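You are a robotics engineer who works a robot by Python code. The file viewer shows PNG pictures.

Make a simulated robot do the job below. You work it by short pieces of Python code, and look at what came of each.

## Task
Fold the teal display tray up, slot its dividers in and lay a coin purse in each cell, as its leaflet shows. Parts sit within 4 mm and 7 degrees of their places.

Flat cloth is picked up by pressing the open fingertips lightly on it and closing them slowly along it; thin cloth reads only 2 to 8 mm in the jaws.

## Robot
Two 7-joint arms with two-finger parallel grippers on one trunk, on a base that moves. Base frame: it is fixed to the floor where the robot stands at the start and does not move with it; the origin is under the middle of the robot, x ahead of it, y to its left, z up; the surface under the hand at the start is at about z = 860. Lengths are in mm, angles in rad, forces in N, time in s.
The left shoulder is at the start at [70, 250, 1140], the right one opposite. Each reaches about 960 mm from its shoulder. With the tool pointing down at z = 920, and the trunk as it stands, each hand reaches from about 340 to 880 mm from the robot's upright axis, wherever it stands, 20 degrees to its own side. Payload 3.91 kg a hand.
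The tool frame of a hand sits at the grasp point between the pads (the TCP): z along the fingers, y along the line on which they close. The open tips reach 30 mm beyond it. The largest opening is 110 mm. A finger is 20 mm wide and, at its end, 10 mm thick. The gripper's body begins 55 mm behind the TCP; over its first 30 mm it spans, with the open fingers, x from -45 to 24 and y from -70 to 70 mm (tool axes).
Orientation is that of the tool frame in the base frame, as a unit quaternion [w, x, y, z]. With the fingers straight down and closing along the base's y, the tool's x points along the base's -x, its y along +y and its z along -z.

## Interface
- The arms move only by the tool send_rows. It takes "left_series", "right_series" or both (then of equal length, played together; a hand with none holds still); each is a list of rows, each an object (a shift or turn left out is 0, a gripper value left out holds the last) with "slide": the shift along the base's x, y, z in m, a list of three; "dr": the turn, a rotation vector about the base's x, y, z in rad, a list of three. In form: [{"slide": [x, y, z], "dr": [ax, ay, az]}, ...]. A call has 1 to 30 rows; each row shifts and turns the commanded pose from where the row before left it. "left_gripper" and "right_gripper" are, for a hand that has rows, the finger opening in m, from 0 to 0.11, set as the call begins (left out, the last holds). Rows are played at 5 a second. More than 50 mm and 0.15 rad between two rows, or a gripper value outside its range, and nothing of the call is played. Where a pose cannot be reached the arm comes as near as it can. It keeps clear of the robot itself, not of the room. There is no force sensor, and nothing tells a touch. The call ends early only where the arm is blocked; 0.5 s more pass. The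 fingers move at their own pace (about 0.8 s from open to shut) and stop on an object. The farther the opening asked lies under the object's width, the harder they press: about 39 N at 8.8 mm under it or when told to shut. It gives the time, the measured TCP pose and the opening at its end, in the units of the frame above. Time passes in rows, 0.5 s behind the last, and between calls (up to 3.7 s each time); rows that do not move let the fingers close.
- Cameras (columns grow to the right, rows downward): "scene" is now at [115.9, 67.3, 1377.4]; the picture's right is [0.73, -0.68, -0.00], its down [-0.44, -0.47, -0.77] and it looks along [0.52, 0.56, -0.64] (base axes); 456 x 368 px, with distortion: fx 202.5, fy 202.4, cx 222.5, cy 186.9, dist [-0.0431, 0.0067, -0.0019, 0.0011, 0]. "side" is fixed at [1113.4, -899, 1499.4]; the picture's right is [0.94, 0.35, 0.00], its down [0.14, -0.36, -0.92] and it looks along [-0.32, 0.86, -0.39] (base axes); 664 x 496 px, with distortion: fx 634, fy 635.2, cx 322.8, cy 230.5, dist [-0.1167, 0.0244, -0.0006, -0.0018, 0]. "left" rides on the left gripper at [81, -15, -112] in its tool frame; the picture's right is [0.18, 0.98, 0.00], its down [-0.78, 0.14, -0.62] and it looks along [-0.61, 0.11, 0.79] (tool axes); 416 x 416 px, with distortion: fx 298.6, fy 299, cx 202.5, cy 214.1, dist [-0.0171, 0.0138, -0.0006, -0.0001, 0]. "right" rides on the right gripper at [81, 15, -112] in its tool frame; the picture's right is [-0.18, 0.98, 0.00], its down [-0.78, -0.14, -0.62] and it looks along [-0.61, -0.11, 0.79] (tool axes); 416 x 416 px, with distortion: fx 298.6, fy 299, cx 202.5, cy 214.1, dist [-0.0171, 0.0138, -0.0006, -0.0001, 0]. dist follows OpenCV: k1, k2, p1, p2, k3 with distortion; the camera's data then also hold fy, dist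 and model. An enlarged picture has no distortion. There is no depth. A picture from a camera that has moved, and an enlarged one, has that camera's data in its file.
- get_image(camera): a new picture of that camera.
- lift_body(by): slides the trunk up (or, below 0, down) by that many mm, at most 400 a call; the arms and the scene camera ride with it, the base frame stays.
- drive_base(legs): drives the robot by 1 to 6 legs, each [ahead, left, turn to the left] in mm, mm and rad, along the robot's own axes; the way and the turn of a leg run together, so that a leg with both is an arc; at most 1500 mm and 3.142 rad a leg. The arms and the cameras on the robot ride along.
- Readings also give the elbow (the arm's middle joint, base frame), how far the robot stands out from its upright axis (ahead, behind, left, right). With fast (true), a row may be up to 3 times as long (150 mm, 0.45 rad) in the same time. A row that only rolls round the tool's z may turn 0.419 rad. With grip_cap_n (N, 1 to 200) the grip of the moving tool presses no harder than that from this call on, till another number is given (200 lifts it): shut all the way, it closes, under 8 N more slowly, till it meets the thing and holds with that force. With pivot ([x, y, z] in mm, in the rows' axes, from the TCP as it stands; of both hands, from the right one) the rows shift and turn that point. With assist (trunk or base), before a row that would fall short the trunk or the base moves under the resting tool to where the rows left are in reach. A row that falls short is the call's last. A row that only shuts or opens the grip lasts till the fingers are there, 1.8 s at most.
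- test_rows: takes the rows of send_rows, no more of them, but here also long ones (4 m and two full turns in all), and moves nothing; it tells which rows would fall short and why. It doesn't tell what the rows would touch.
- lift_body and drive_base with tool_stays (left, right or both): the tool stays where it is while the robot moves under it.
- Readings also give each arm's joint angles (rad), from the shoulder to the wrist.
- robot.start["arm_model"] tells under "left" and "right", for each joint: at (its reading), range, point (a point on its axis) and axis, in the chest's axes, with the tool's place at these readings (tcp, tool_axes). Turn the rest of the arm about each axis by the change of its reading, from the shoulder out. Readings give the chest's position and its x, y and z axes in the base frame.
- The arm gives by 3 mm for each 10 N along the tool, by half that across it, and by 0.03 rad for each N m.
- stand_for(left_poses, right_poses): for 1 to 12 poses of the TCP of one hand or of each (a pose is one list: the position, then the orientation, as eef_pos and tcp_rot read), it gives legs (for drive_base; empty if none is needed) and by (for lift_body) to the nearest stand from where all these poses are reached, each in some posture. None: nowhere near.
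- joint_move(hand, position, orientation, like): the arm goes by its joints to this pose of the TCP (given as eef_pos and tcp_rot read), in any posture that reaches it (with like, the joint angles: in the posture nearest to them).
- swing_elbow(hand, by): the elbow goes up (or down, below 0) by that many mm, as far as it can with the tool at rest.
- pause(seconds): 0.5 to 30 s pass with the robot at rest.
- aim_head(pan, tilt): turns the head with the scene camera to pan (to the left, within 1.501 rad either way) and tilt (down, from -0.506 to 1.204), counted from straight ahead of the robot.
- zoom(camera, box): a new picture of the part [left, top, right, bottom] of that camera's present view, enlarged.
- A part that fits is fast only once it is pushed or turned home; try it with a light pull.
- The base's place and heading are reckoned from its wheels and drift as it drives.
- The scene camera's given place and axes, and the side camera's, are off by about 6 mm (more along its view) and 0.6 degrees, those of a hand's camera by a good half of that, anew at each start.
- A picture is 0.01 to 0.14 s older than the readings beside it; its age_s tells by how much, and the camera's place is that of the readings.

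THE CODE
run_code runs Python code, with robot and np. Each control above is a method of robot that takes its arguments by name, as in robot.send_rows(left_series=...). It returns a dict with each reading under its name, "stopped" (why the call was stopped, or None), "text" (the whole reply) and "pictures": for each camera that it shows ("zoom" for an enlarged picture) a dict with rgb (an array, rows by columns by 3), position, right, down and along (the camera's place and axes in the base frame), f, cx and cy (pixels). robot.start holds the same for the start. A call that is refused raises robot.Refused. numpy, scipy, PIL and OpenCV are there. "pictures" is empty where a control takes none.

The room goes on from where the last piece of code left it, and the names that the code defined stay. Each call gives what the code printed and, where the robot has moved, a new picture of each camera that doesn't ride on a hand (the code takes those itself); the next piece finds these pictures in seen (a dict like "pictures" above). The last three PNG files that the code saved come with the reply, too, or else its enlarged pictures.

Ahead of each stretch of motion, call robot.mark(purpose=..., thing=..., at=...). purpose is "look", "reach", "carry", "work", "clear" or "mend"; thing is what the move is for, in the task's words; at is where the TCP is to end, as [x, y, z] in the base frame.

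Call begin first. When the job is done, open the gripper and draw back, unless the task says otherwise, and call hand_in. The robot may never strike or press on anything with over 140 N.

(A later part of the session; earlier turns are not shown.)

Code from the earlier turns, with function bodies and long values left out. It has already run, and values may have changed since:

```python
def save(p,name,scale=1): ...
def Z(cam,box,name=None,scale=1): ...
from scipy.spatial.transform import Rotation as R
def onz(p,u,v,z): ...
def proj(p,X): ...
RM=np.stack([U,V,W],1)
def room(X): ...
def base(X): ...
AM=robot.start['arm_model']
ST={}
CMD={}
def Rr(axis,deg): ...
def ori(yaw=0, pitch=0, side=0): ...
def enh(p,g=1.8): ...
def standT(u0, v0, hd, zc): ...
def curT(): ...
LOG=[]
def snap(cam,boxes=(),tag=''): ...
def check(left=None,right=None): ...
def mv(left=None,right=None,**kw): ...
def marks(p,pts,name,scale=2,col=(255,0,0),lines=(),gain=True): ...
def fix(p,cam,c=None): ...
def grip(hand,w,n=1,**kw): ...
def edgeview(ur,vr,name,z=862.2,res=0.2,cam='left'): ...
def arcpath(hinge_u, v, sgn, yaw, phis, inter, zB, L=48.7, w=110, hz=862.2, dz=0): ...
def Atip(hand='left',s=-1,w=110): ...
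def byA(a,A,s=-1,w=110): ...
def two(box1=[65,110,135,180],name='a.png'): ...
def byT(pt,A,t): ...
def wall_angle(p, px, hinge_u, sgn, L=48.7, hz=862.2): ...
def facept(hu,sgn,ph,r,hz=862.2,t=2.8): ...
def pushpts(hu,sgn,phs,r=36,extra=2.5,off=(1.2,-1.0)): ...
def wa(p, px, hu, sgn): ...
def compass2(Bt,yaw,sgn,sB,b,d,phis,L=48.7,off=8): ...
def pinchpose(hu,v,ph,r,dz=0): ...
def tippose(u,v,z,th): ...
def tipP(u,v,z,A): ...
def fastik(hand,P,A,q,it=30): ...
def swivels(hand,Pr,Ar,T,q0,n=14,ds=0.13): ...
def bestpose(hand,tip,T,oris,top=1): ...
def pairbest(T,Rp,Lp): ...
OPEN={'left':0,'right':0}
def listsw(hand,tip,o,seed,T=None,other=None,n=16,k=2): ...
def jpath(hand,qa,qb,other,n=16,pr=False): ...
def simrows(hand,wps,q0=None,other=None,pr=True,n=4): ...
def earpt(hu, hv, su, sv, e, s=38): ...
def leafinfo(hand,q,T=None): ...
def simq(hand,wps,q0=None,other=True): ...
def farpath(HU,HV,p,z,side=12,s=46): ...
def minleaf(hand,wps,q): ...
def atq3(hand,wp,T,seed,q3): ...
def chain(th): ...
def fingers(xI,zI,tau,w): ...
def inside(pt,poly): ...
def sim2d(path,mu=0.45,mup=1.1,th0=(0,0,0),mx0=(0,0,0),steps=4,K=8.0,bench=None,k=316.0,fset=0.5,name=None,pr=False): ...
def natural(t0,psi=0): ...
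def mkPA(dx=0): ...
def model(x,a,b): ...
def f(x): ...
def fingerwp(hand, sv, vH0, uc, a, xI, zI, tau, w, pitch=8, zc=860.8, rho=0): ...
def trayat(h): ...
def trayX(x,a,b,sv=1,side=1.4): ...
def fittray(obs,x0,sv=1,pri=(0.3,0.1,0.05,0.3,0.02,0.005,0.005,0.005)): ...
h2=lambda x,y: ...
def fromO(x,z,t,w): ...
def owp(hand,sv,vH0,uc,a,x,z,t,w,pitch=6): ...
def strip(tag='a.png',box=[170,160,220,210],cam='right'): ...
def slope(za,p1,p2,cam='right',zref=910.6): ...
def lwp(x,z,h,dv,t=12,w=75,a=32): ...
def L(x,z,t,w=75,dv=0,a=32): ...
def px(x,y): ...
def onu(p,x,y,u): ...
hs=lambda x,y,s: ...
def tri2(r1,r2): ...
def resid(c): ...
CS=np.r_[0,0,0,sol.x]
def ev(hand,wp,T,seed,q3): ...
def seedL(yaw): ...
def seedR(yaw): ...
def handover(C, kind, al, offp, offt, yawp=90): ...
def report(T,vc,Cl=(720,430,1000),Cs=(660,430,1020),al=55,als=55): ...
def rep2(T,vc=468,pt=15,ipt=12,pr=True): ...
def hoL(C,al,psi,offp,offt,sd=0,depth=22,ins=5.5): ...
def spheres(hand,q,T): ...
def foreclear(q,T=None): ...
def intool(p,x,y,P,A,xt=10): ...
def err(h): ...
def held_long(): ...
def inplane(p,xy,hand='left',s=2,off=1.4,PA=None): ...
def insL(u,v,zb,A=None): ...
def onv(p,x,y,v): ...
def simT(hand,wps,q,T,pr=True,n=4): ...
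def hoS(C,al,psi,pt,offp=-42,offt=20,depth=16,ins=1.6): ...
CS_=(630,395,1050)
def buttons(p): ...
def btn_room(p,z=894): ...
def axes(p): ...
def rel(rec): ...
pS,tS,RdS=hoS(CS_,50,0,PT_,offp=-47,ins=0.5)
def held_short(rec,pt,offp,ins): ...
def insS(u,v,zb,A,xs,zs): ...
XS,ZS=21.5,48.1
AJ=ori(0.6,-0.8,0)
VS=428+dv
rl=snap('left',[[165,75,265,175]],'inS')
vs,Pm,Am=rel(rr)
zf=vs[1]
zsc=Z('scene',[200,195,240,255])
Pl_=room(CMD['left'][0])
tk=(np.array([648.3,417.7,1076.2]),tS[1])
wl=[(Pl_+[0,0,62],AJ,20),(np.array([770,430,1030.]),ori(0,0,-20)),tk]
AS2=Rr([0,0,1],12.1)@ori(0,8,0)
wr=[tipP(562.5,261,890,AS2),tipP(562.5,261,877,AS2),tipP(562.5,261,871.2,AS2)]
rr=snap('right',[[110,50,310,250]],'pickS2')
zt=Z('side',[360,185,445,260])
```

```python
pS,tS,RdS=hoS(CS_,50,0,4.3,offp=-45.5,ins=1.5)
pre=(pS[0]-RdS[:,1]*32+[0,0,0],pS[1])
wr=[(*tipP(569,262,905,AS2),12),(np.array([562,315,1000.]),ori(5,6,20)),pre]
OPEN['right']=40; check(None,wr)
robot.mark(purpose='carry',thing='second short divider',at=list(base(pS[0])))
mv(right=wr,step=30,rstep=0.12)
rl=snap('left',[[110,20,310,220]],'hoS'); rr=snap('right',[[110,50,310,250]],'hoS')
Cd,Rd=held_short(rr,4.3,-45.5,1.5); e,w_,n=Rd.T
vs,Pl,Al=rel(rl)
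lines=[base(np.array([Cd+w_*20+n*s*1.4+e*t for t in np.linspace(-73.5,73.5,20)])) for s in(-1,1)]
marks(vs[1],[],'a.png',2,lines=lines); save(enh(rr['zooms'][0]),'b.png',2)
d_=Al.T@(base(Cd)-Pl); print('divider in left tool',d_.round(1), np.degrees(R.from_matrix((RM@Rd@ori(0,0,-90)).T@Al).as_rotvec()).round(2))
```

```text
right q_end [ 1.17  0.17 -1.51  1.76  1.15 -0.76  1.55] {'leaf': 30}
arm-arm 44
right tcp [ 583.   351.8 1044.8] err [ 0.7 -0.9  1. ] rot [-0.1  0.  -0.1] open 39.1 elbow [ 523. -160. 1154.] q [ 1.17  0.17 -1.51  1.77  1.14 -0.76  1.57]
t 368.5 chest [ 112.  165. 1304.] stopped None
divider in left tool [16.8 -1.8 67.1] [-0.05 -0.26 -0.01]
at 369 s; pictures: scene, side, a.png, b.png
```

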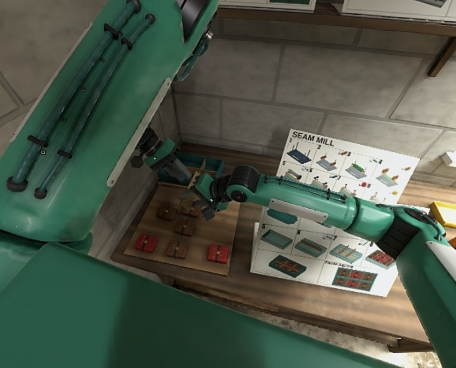

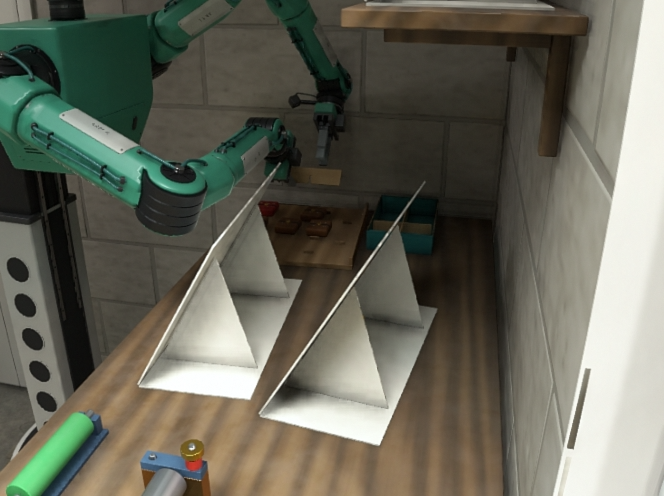

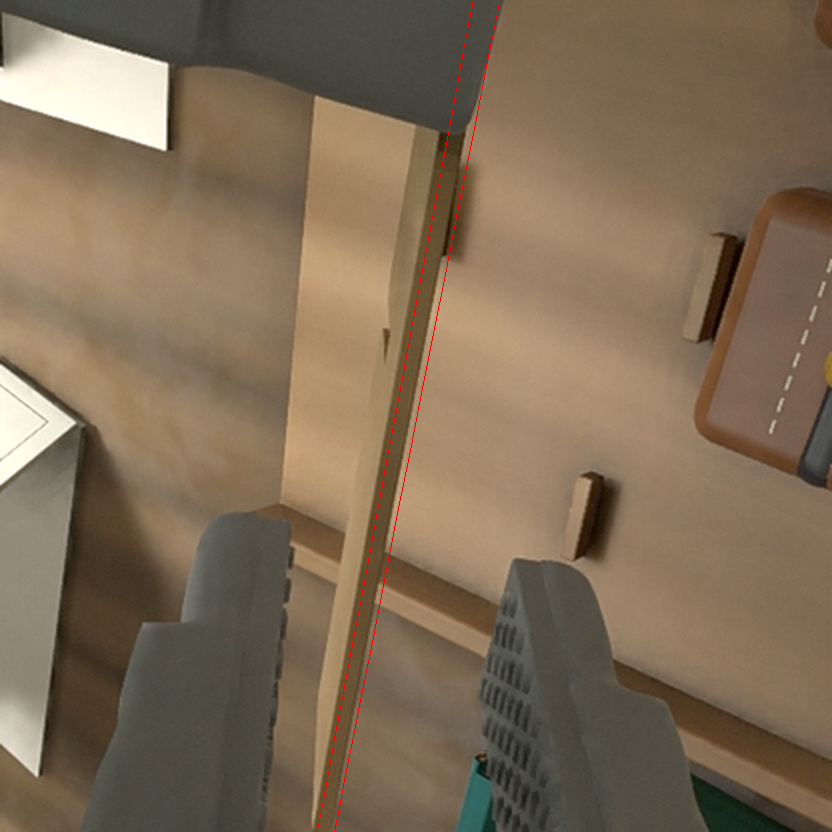

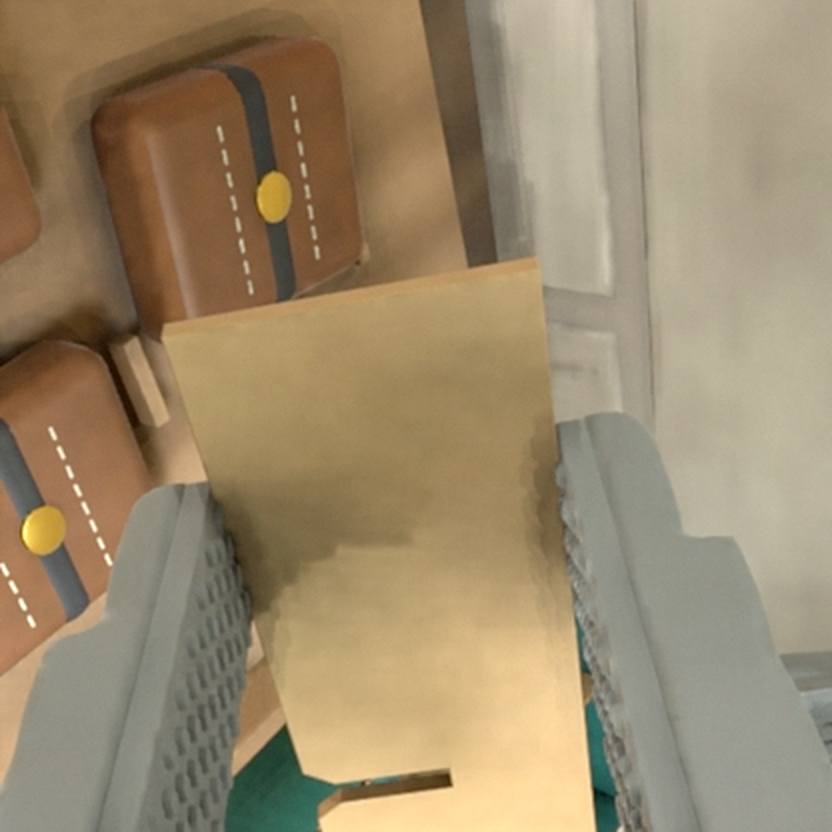

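```python
Pc,Ac=CMD['right']; tgt=(room(Pc+Al@np.array([2.5,2.2,-38.5])),RM.T@Ac)
mv(right=[tgt],step=14)
rl=snap('left',[[110,20,310,220]],'hoS'); rr=snap('right',[[110,50,310,250]],'hoS')
Cd,Rd=held_short(rr,4.3,-45.5,1.5); vs,Pl,Al=rel(rl); d_=Al.T@(base(Cd)-Pl); print('divider in left tool',d_.round(1))
if abs(d_[1])<3.5 and abs(d_[2]-29)<4:
    grip('left',0,1); grip('right',52,1)
rl=snap('left',[[110,20,310,220]],'heldS'); save(enh(rl['zooms'][0]),'a.png',2)
rr=snap('right',[[110,80,290,260]],'heldS'); save(enh(rr['zooms'][0]),'b.png',2)
zt=Z('side',[280,135,355,190]); save(enh(zt),'c.png',1.6)
```

```text
right tcp [ 578.   378.9 1073.4] err [-1.7 -0.2  1.6] rot [-0.1  0.  -0.1] open 39.1 elbow [ 536. -134. 1171.] q [ 1.22  0.1  -1.5   1.75  1.14 -0.8   1.62]
t 370.4 chest [ 111.  165. 1303.] stopped None
divider in left tool [21.6  0.9 28.3]
left tcp [ 647.4  418.6 1077.4] err [-0.9  0.9  1.2] rot [-0.4 -0.2 -0.1] open 2.1 elbow [ 531.  324. 1503.] q [ 2.14 -0.19  2.52  1.92  1.38  1.36  1.83]
t 370.9 chest [ 111.  165. 1303.] stopped None
right tcp [ 577.6  379.5 1073.3] err [-2.1  0.4  1.5] rot [ 0.   0.1 -0.3] open 52.0 elbow [ 533. -136. 1168.] q [ 1.22  0.11 -1.49  1.76  1.14 -0.8   1.63]
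t 371.8 chest [ 111.  165. 1303.] stopped None
at 372 s; pictures: scene, side, a.png, b.png, c.png
```

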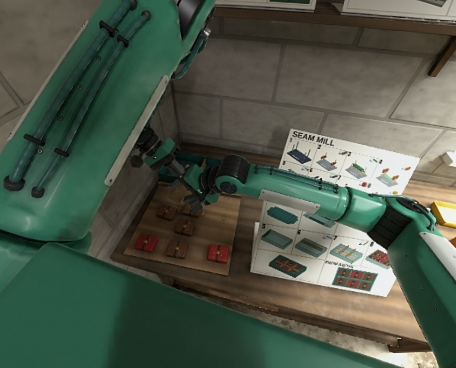

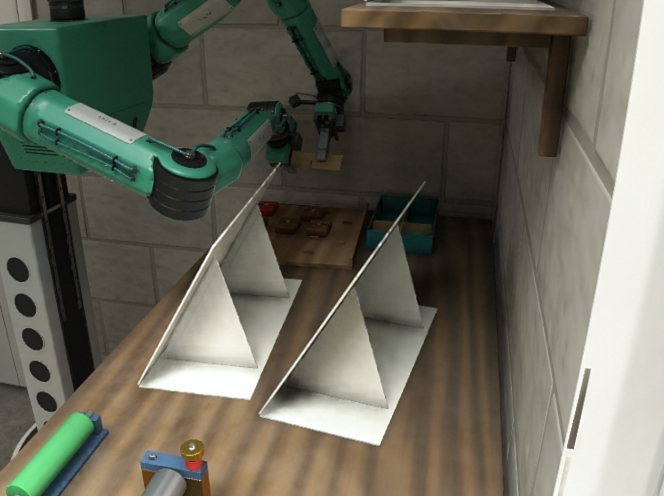

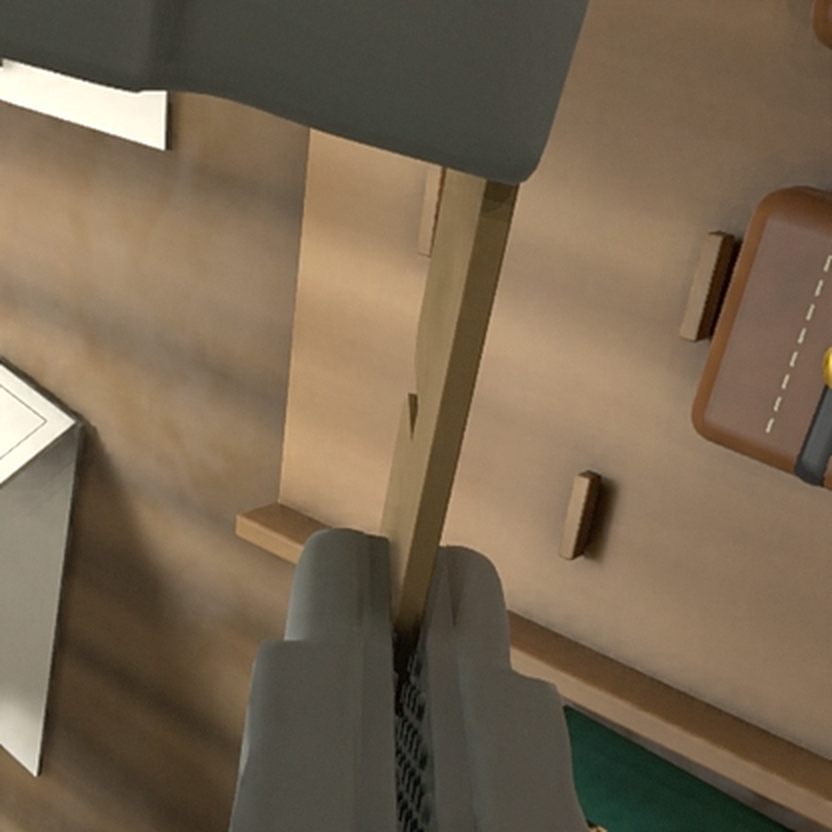

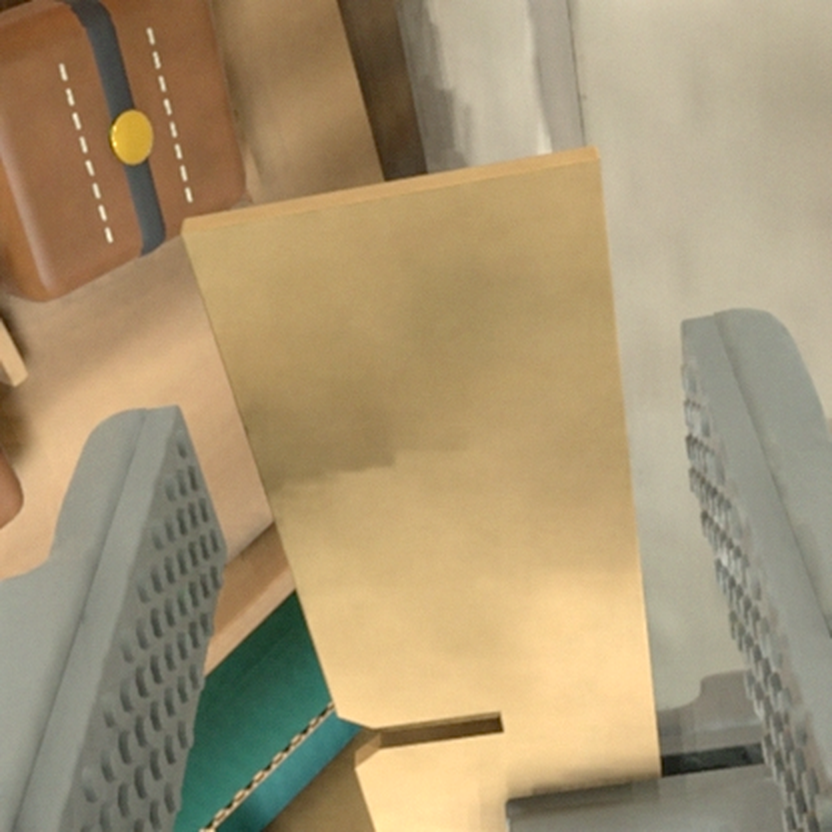

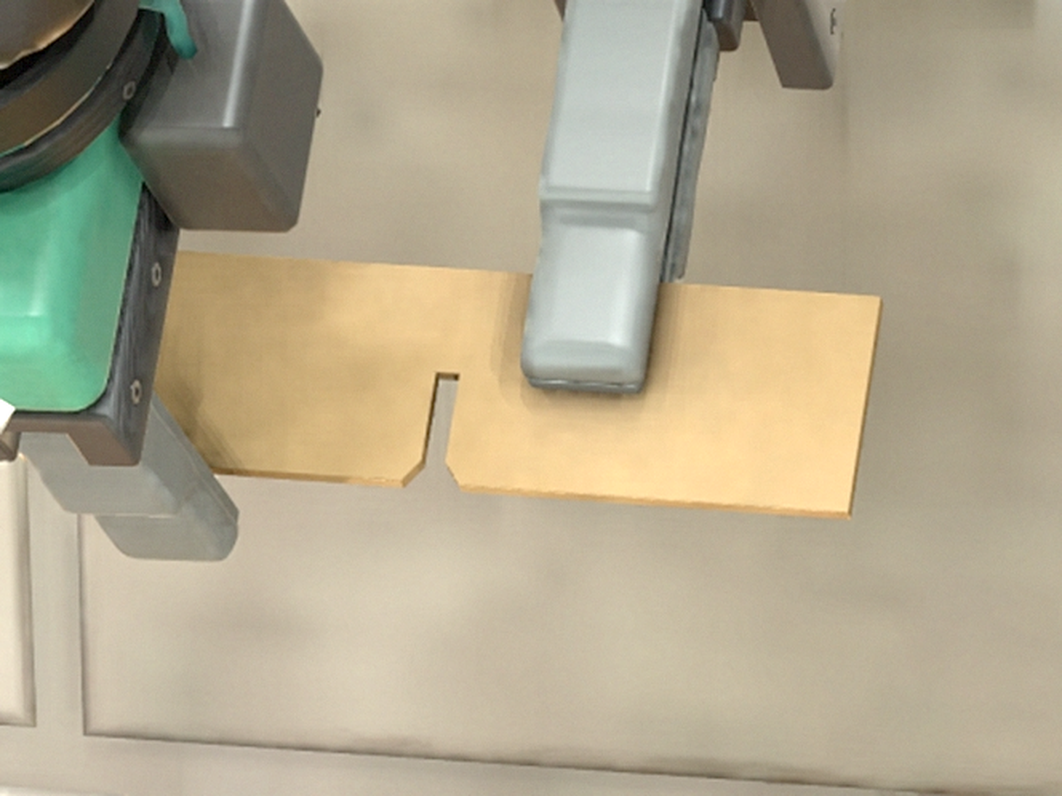

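```python
ztf=fix(zt,'side',CS); _,Pl,Al=rel(rl)
D={k:inplane(ztf,x,s=1.6,PA=(Pl,Al)) for k,x in dict(t1=(530,387),t2=(641,392),slot=(448,373),top1=(182,251),top2=(880,296),bot1=(220,469),bot2=(850,511)).items()}
b=(D['t1']+D['t2'])/2-np.array([0,-1.4,30])
for k,x in D.items(): print(k,(x-b).round(1))
def AP(yaw=0,t=0): return Rr([0,0,1],yaw)@ori(-90,0,t)
picks={'B1':(642,395.5,0),'B2':(605.5,485,18),'B3':(561.5,394,18),'B4':(476,389,0),'R1':(470.7,501,8),'R2':(496.5,253,0)}
cells={'nR':(810,388.5,0),'fR':(886.5,388.5,0),'nM':(810,468.6,8),'fM':(886.5,468.6,0),'nL':(810,543,18),'fL':(886.5,543,18)}
OPEN['left']=65
def score3(T,pr=False,keys=('R2','R1','B4','fL','fM','nR')):
    m=1e9; seed0=np.array([1.9,-0.1,2.35,1.8,1.5,0.9,0.2])
    for k in keys:
        u,v,t=({**picks,**cells})[k]
        for z in ((883,945) if pr else (883 if k in cells else 945,)):
            rs=[x for x in swivels('left',*tipP(u,v,z,AP(0,t)),T,seed0,8,0.12) if 2.0<x[1][2]<2.5]
            if not rs: 
                if pr: print(k,'none')
                return -999
            def sc(x):
                lo,hi=np.array(AM['left']['range']).T; q=x[1]; d={a:b for a,b in x[3].items() if a!='side'}
                return min(min(d.values()),(q[1]-lo[1])*400,(hi[3]-q[3])*300,(q[3]-0.55)*200,(hi[4]-abs(q[4]))*300)
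            x=max(rs,key=sc); m=min(m,sc(x))
            if pr: print(k,z,round(sc(x)),x[1].round(2),x[2][3,:3].round(),{a:round(b) for a,b in x[3].items() if b<60})
    return m
import itertools,time; t0=time.time(); res=[]
for u0,v0,hd in itertools.product((60,106,150),(-60,0,60,120),(-15,-25,-35)):
    res.append((round(score3(standT(u0,v0,np.radians(hd),1304))),u0,v0,hd))
print(sorted(res)[::-1][:12],time.time()-t0)
```

```text
t1 [ 9.8 -1.4 30.1]
t2 [-9.8 -1.4 29.9]
slot [24.5 -1.4 28.4]
top1 [75.  -1.4  8.4]
top2 [-48.9  -1.4   9.6]
bot1 [62.  -1.4 48.8]
bot2 [-48.8  -1.4  49.5]
[(17, 60, 60, -25), (15, 60, 0, -25), (9, 60, 0, -35), (8, 106, -60, -25), (4, 106, -60, -15), (2, 106, -60, -35), (-1, 60, 120, -35), (-1, 60, 60, -35), (-5, 150, -60, -15), (-8, 106, 0, -25), (-13, 106, 60, -25), (-19, 150, -60, -25)] 8.979451894760132
at 372 s; pictures: none, as the robot has not moved
```

```python
res=[]
for u0,v0,hd,zc_ in itertools.product((0,30,60),(0,40,80),(-22,-28,-34),(1304,1370)):
    res.append((round(score3(standT(u0,v0,np.radians(hd),zc_))),u0,v0,hd,zc_))
res=sorted(res)[::-1]; print(res[:14])
_,u0,v0,hd,zc_=res[0]
score3(standT(u0,v0,np.radians(hd),zc_),True,list(picks)+list(cells))
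```

```text
[(32, 60, 80, -34, 1370), (28, 60, 40, -34, 1370), (23, 30, 80, -28, 1304), (22, 30, 80, -34, 1304), (20, 30, 40, -34, 1304), (19, 60, 0, -28, 1304), (14, 60, 40, -28, 1304), (13, 60, 80, -28, 1304), (13, 60, 40, -22, 1304), (11, 60, 40, -28, 1370), (10, 60, 0, -34, 1304), (3, 60, 40, -34, 1304), (3, 30, 80, -34, 1370), (2, 60, 0, -22, 1304)]
B1 883 100 [ 1.53  0.21  2.32  1.87  1.87  0.88 -0.04] [ 634.  113. 1342.] {}
B1 945 111 [ 1.58  0.13  2.17  1.97  1.82  1.02 -0.  ] [ 624.   84. 1364.] {}
B2 883 99 [ 1.52  0.29  2.37  1.91  2.07  0.56 -0.29] [ 643.  142. 1338.] {}
B2 945 109 [ 1.53  0.18  2.19  2.02  1.96  0.73 -0.18] [ 630.  101. 1346.] {}
B3 883 68 [ 1.57  0.11  2.5   2.1   2.33  0.51 -0.43] [ 618.   72. 1356.] {}
B3 945 90 [ 1.82  0.22  2.49  2.21  2.37  0.38 -0.66] [ 628.  117. 1453.] {}
B4 883 83 [ 1.44  0.24  2.47  2.24  2.29  1.02 -0.58] [ 634.  123. 1308.] {}
B4 945 46 [ 2.04  0.7   2.46  2.36  2.42  0.52 -1.22] [ 633.  317. 1493.] {}
R1 883 107 [ 1.41  0.48  2.42  2.13  2.28  0.92 -0.73] [ 651.  217. 1302.] {'side': 24}
R1 945 82 [ 2.07  0.83  2.27  2.24  2.37  0.49 -1.3 ] [ 622.  369. 1486.] {'side': 24}
R2 883 51 [ 1.47 -0.27  2.48  2.28  2.36  0.99 -0.13] [ 523.  -49. 1317.] {}
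R2 945 32 [ 1.65 -0.23  2.47  2.41  2.25  0.96 -0.19] [ 538.  -39. 1389.] {}
nR 883 110 [1.46 0.28 2.22 1.33 1.53 0.95 0.53] [ 640.  139. 1318.] {}
nR 945 114 [1.48 0.19 2.03 1.44 1.61 1.12 0.51] [ 631.  107. 1327.] {}
fR 883 87 [1.37 0.37 2.16 0.98 1.43 1.04 0.8 ] [ 644.  178. 1288.] {}
fR 945 105 [1.46 0.31 2.04 1.11 1.47 1.13 0.74] [ 644.  155. 1320.] {}
nM 883 106 [1.43 0.38 2.21 1.27 1.43 0.85 0.55] [ 648.  178. 1310.] {'side': 56}
nM 945 106 [1.46 0.29 2.03 1.38 1.53 1.01 0.5 ] [ 643.  147. 1320.] {'side': 56}
fM 883 60 [1.34 0.55 2.23 0.85 1.35 1.04 0.77] [ 649.  250. 1285.] {'side': 34}
fM 945 87 [1.49 0.51 2.16 0.98 1.31 1.08 0.71] [ 656.  232. 1334.] {'side': 34}
nL 883 110 [1.38 0.44 2.21 1.2  1.32 0.73 0.62] [ 649.  208. 1292.] {'side': 11}
nL 945 109 [1.41 0.37 2.03 1.31 1.44 0.87 0.54] [ 647.  179. 1306.] {'side': 11}
fL 883 51 [1.23 0.52 2.08 0.8  1.29 0.92 0.91] [ 640.  248. 1249.] {'side': 11}
fL 945 80 [1.37 0.49 2.03 0.95 1.25 0.95 0.82] [ 651.  226. 1295.] {'side': 11}
at 372 s; pictures: none, as the robot has not moved
```

```python
print(ST['stands out'], robot.start['stands out'], room(robot.start['right_elbow']), room(robot.start['right_eef_pos']))
rw=[r_ for r_ in LOG if r_['tag']=='wait'][0]; pw=fix(rw['full'],'left')
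for x in ((30,370),(90,290),(10,260),(95,230),(60,70)): print(x,room(onz(pw,*h2(*x),0)).round())
cands=[]
for i,r_ in enumerate(LOG):
    p=r_['full']; n=0
    for X in ([0,-520,1200],[100,-500,1250],[-100,-450,1200],[260,-300,1150],[0,-500,600],[100,-400,0]):
        Xb=base(X); 
        if (Xb-p['position'])@p['along']>0:
            uv=proj(p,Xb)[0]; n+= (0<uv[0]<p['rgb'].shape[1]) and (0<uv[1]<p['rgb'].shape[0]*(0.56 if r_['cam']!='scene' else 1))
    if n: cands.append((i,r_['cam'],r_['tag'],int(n)))
print(cands)
import glob,os; print(sorted(glob.glob('*.png'))[:60])
pr_=robot.get_image(camera='scene')['pictures']['scene']; save(enh(pr_),'a.png',2)
```

```text
[567.0, 290.0, 469.0, 331.0] [538.0, 290.0, 622.0, 355.0] [ 421.3  -343.85 1172.8 ] [ 423.28  -11.54 1141.5 ]
(30, 370) [ -972. -2326.     0.]
(90, 290) [ -658. -1399.     0.]
(10, 260) [-1160. -1740.     0.]
(95, 230) [ -684. -1112.     0.]
(60, 70) [-942. -696.    0.]
[(2, 'left', 'flat', 1), (7, 'left', 'after1', 1), (15, 'left', '', 1), (36, 'left', 'nearpinchL', 1), (74, 'left', 'wait', 2), (79, 'left', 'ho', 2), (81, 'left', 'ho', 2), (82, 'left', 'held', 2), (84, 'left', 'hoverL', 1), (86, 'left', 'rel', 1)]
['a.png', 'b.png', 'c.png', 'd.png', 'l.png', 'r.png', 's.png', 's2.png', 'sim100.png', 'sim20.png', 'sim45.png', 'simB75.png', 'simB90.png', 'z0.png', 'z1.png']
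at 372 s; pictures: a.png
```

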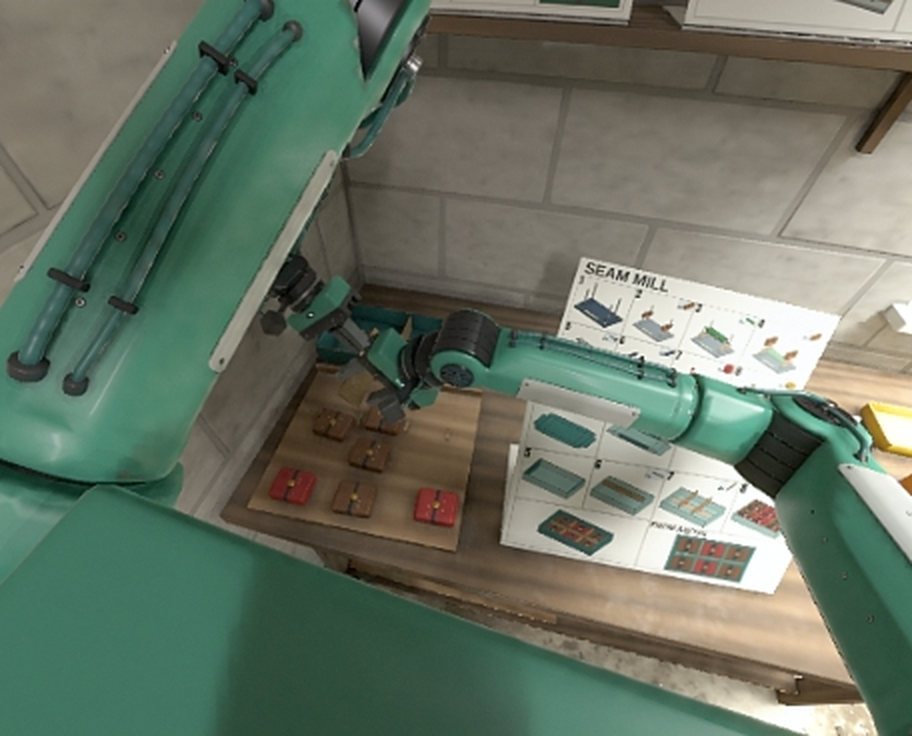

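```python
XS,ZS=23.6,49.0; AJ=ori(0.6,0.4,0)
Pl_=room(CMD['left'][0]); Al_=RM.T@CMD['left'][1]; Pr_=room(CMD['right'][0]); Ar_=RM.T@CMD['right'][1]
VS2=509.3
wl=[(Pl_,Al_),(np.array([765,470,1035.]),ori(0,0,-18)),insS(847.4,VS2,914,AJ,XS,ZS)]
wr=[(Pr_-Ar_[:,2]*22,Ar_),(np.array([520,260,1110.]),ori(5,5,25)),(np.array([470,30,1120.]),ori(15,0,0))]
OPEN['left']=3; OPEN['right']=52
simT('right',wr,np.array(ST['right_joint angles']),curT()); check(wl,wr)
robot.mark(purpose='carry',thing='second short divider',at=list(base(insS(847.4,VS2,862,AJ,XS,ZS)[0])))
mv(left=wl,right=wr,step=40,rstep=0.13)
rl=snap('left',[[175,65,245,135]],'hoverS'); save(enh(rl['full']),'a.png',2); save(enh(rl['zooms'][0]),'c.png',2)
zt=Z('side',[362,180,447,255]); save(enh(zt),'b.png',1.8)
```

```text
r [ 578.  362. 1086.] [ 1.24  0.14 -1.48  1.78  1.18 -0.8   1.6 ] el [ 534. -151. 1175.] L1 41(3) L2 252(3) {'leaf': 39}
   r [ 520.  260. 1110.] [ 1.47  0.23 -1.54  2.04  1.32 -1.21  1.7 ] el [ 547. -188. 1264.] L1 77(11) L2 279(3) {}
   r [ 470.   30. 1120.] [ 1.63  0.66 -1.61  2.36  1.6  -1.54  1.37] el [ 472. -340. 1323.] L1 104(35) L2 341(35) {}
left q_end [ 1.62 -0.17  2.19  0.97  1.15  1.1   2.54] {'side': 30}
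right q_end [ 1.63  0.66 -1.61  2.36  1.6  -1.54  1.37] {'leaf': 38}
arm-arm 41
left tcp [869.3 508.1 964.9] err [-1.4 -1.4  1.7] rot [ 0.1 -0.1  0. ] open 2.1 elbow [ 584.  325. 1318.] q [ 1.62 -0.19  2.17  1.    1.18  1.1   2.51]
right tcp [ 468.4   28.7 1120.8] err [-1.6 -1.3  0.8] rot [ 0.  -0.1 -0.2] open 52.0 elbow [ 469. -340. 1321.] q [ 1.63  0.67 -1.6   2.38  1.6  -1.54  1.39]
t 375.2 chest [ 112.  164. 1305.] stopped None
at 375 s; pictures: scene, side, a.png, c.png, b.png
```

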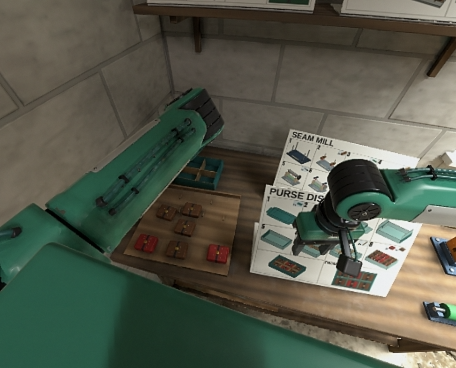

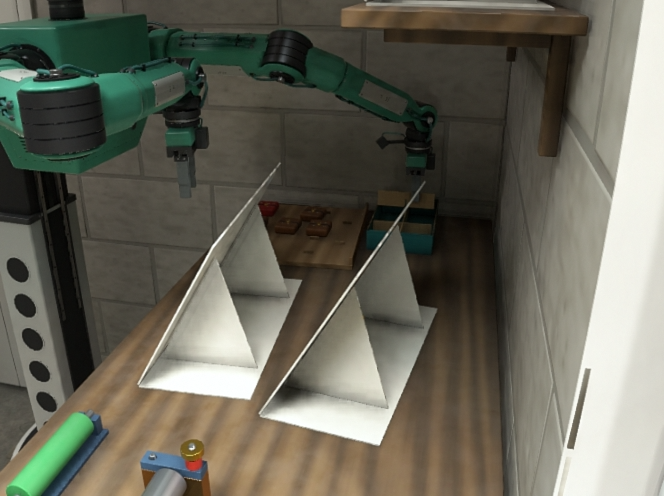

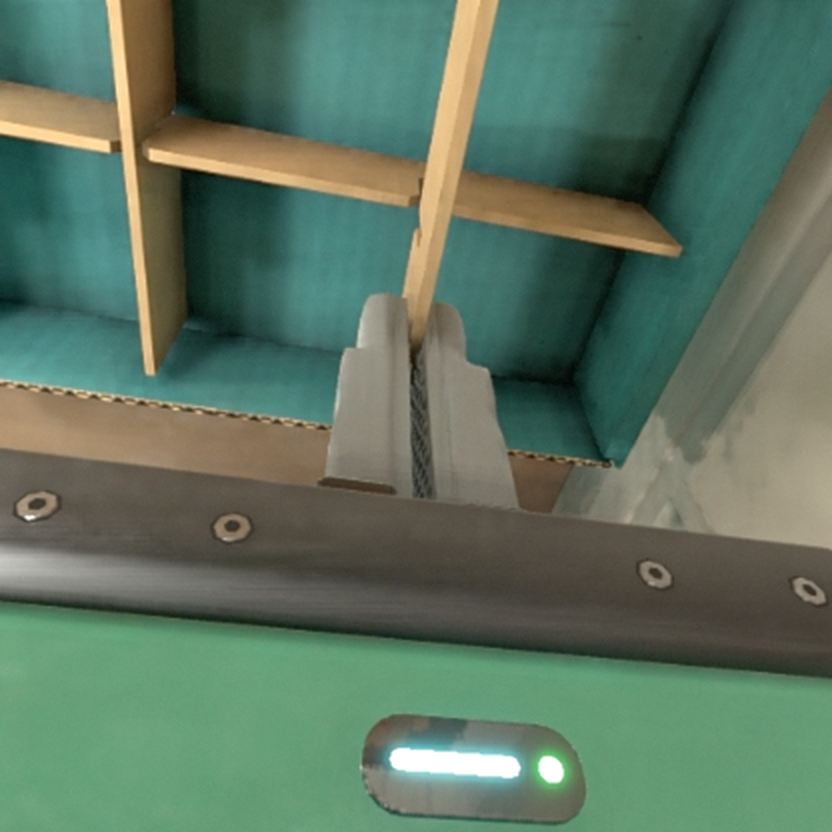

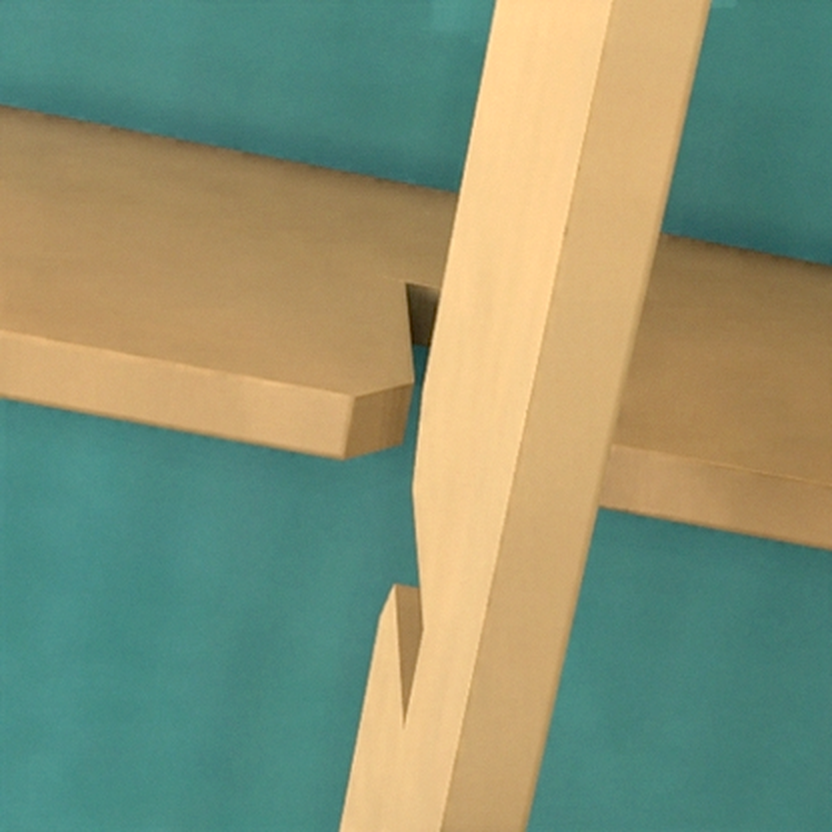

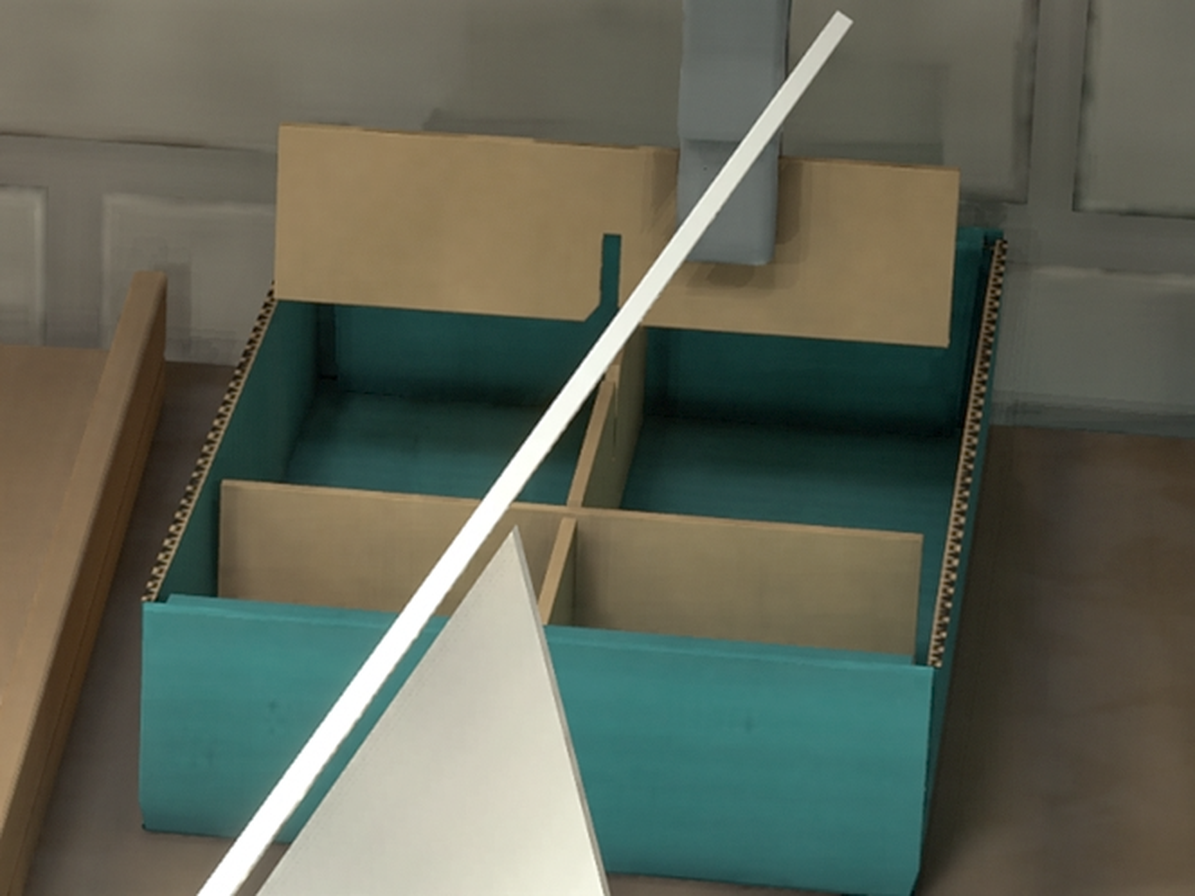

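```python
vs,Pl,Al=rel(rl); zf=vs[1]; print('held slot',room(Pl+Al@np.array([XS,0,ZS])).round(1))
for k,x,z in (('ch top near',(352,395),902.3),('ch top far',(343,459),902.3),('slot bottom near',(405,282),882)):
    X=onz(zf,*h2(*x),z); print(k,room(X).round(1),(Al.T@(X-Pl)).round(1))
for k,x,z in (('S1 far end',(151,372),902.3),('S1 top',(114,0),902.3),('long L end far',(678,256),902.3),('long',(0,132),902.3),('L strip in',(614,462),909),('L strip in',(832,20),909)): print(k,room(onz(vs[0],*h2(*x),z)).round(1))
ztf=fix(zt,'side',CS)
for k,x,v_ in (('held slot top',(611,235),507.5),('held bl',(273,298),507.5),('held br',(947,346),507.5),('long top at slot',(613,368),504),('long top',(576,505),434),('S1 tl',(221,483),427),('S1 tr',(921,537),427)): print('side',k,onv(ztf,*hs(*x,1.8),v_).round(1))
```

```text
held slot [846.5 508.4 915.1]
ch top near [845.7 503.9 902.3] [24.5 -4.5 61.8]
ch top far [848.8 504.  902.3] [21.4 -4.4 61.8]
slot bottom near [845.8 507.  882. ] [24.5 -1.5 82.1]
S1 far end [919.8 427.7 902.3]
S1 top [814.2 427.  902.3]
long L end far [847.8 586.9 902.3]
long [849.2 394.2 902.3]
L strip in [924.7 597.  909. ]
L strip in [786.6 591.7 909. ]
side held slot top [845.8 507.5 934.5]
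side held bl [772.4 507.5 914.1]
side held br [919.4 507.5 914.5]
side long top at slot [848. 504. 905.]
side long top [847.4 434.  900.4]
side S1 tl [773.  427.  901.9]
side S1 tr [919.6 427.  902.1]
at 375 s; pictures: none, as the robot has not moved
```

```python
US2,VS2=848.6,510.3
mv(left=[insS(US2,VS2,908,AJ,XS,ZS),insS(US2,VS2,877,AJ,XS,ZS)],step=4.5)
rl=snap('left',[[165,75,265,175]],'inS'); save(enh(rl['zooms'][0]),'a.png',2)
if err('left')[2]<3:
    mv(left=[insS(US2,VS2,864,AJ,XS,ZS),(*insS(US2,VS2,855.5,AJ,XS,ZS),3)],step=5)
rl=snap('left',[[165,75,265,175]],'inS'); save(enh(rl['zooms'][0]),'b.png',2)
zt=Z('side',[362,180,447,255]); save(enh(zt),'c.png',1.6)
```

```text
left tcp [871.4 510.5 929.2] err [-0.5 -0.   3. ] rot [ 0.1 -0.2  0. ] open 2.1 elbow [ 586.  337. 1295.] q [ 1.58 -0.16  2.21  0.95  1.16  1.06  2.54]
t 377.4 chest [ 111.  166. 1301.] stopped None
at 377 s; pictures: scene, side, a.png, b.png, c.png
```

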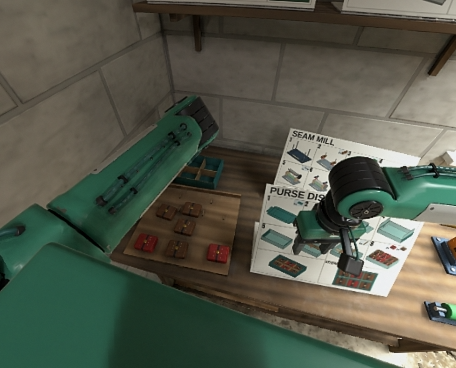

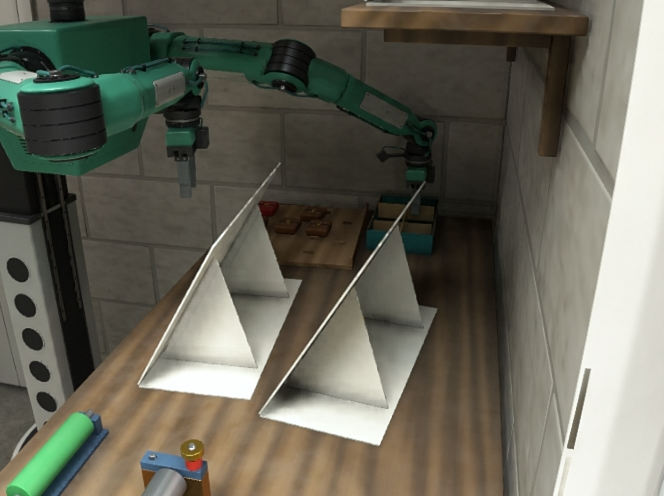

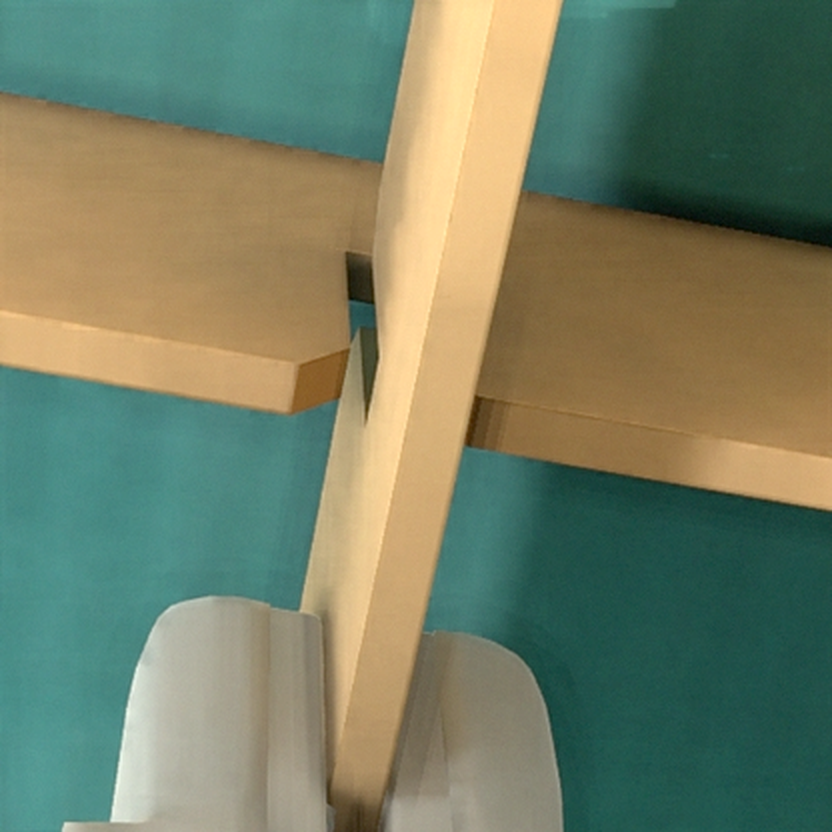

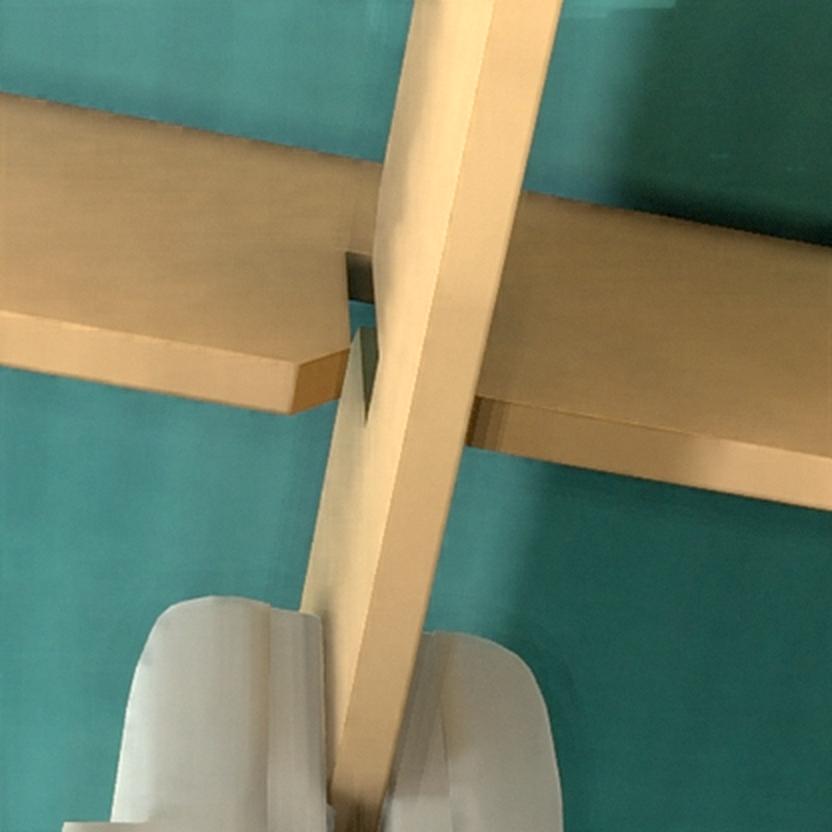

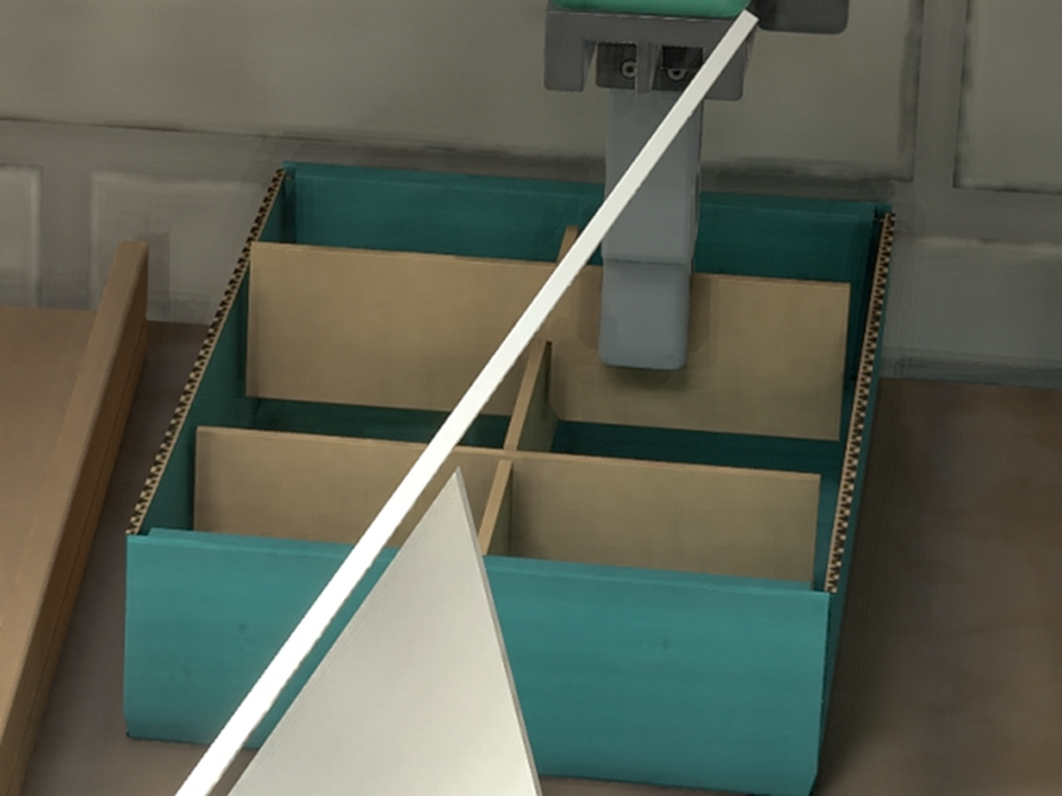

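```python
vs,Pl,Al=rel(rl); zf=vs[1]; print('held slot',room(Pl+Al@np.array([XS,0,ZS])).round(1))
for k,x,z in (('ch top near',(299,364),902.3),('ch top far',(291,414),902.3),('slot bottom near',(345,252),882)):
    X=onz(zf,*h2(*x),z); print(k,room(X).round(1),(Al.T@(X-Pl)).round(1))
print('held far wall corner',inplane(zf,(359,327),PA=(Pl,Al),off=2.2).round(1),'slot end',inplane(zf,(366,420),PA=(Pl,Al),off=2.2).round(1))
r_=[r_ for r_ in LOG if r_['tag']=='inS'][0]; v1,P1,A1=rel(r_)
for k,x,z in (('S1 case ch top near',(312,436),902.3),('far',(303,487),902.3)):
    X=onz(v1[1],*h2(*x),z); print(k,room(X).round(1),(A1.T@(X-P1)).round(1))
zt=Z('side',[396,208,416,228]); save(enh(zt),'a.png',1.5)
```

```text
held slot [848.3 510.5 879.7]
ch top near [846.2 503.6 902.3] [25.5 -6.8 26.4]
ch top far [849.2 503.7 902.3] [22.6 -6.7 26.4]
slot bottom near [846.3 506.6 882. ] [25.6 -3.9 46.7]
held far wall corner [21.5 -2.2 45.5] slot end [22.  -2.2 29. ]
S1 case ch top near [846.3 423.2 902.3] [23.  -5.6 22.6]
far [849.3 423.2 902.3] [20.  -5.6 22.6]
at 377 s; pictures: a.png
```

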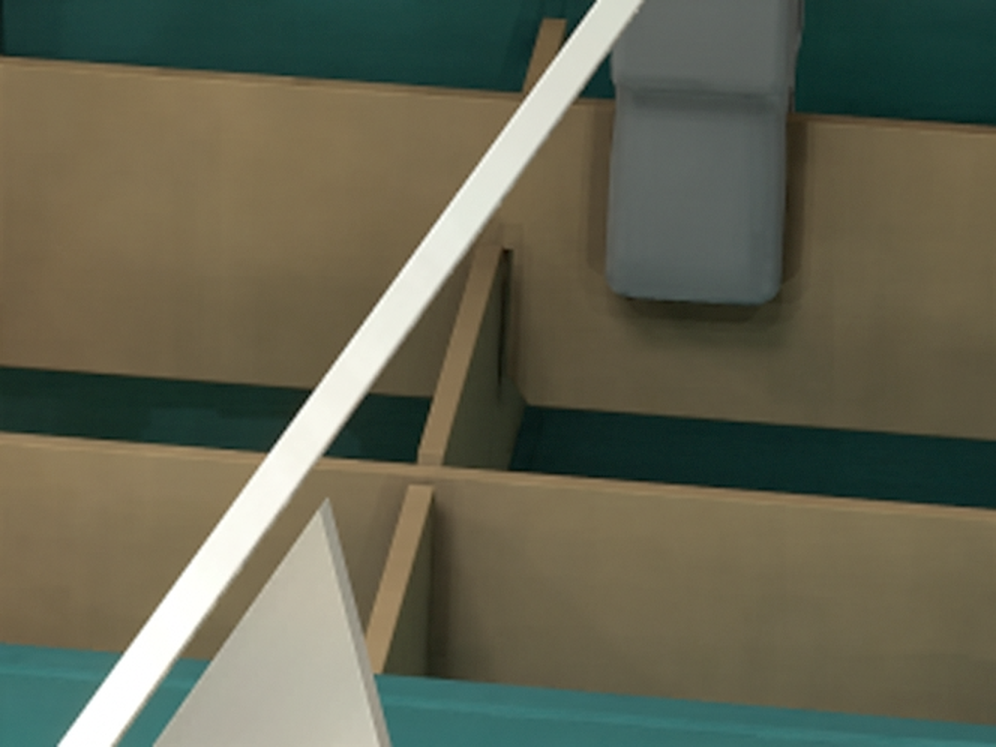

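```python
VS2=508.7
mv(left=[insS(US2,VS2,878.5,AJ,XS,ZS),insS(US2,VS2,873,AJ,XS,ZS)],step=2.5)
if err('left')[2]<3:
    mv(left=[insS(US2,VS2,864,AJ,XS,ZS),(*insS(US2,VS2,855.5,AJ,XS,ZS),3)],step=5)
rl=snap('left',[[165,75,265,175]],'inS'); save(enh(rl['zooms'][0]),'b.png',2)
zt=Z('side',[362,180,447,255]); save(enh(zt),'c.png',1.6)
```

```text
left tcp [872.8 506.6 924. ] err [ 0.9 -2.4  1.8] rot [ 0.1 -0.1  0. ] open 2.1 elbow [ 583.  337. 1288.] q [ 1.57 -0.16  2.21  0.94  1.17  1.05  2.54]
t 378.5 chest [ 112.  166. 1301.] stopped None
left tcp [870.7 508.8 911.2] err [-1.2 -0.1  6.5] rot [0.2 0.  0. ] open 2.1 elbow [ 586.  341. 1278.] q [ 1.54 -0.15  2.21  0.91  1.17  1.05  2.55]
t 379.8 chest [ 110.  164. 1302.] stopped None
at 380 s; pictures: scene, side, b.png, c.png
```

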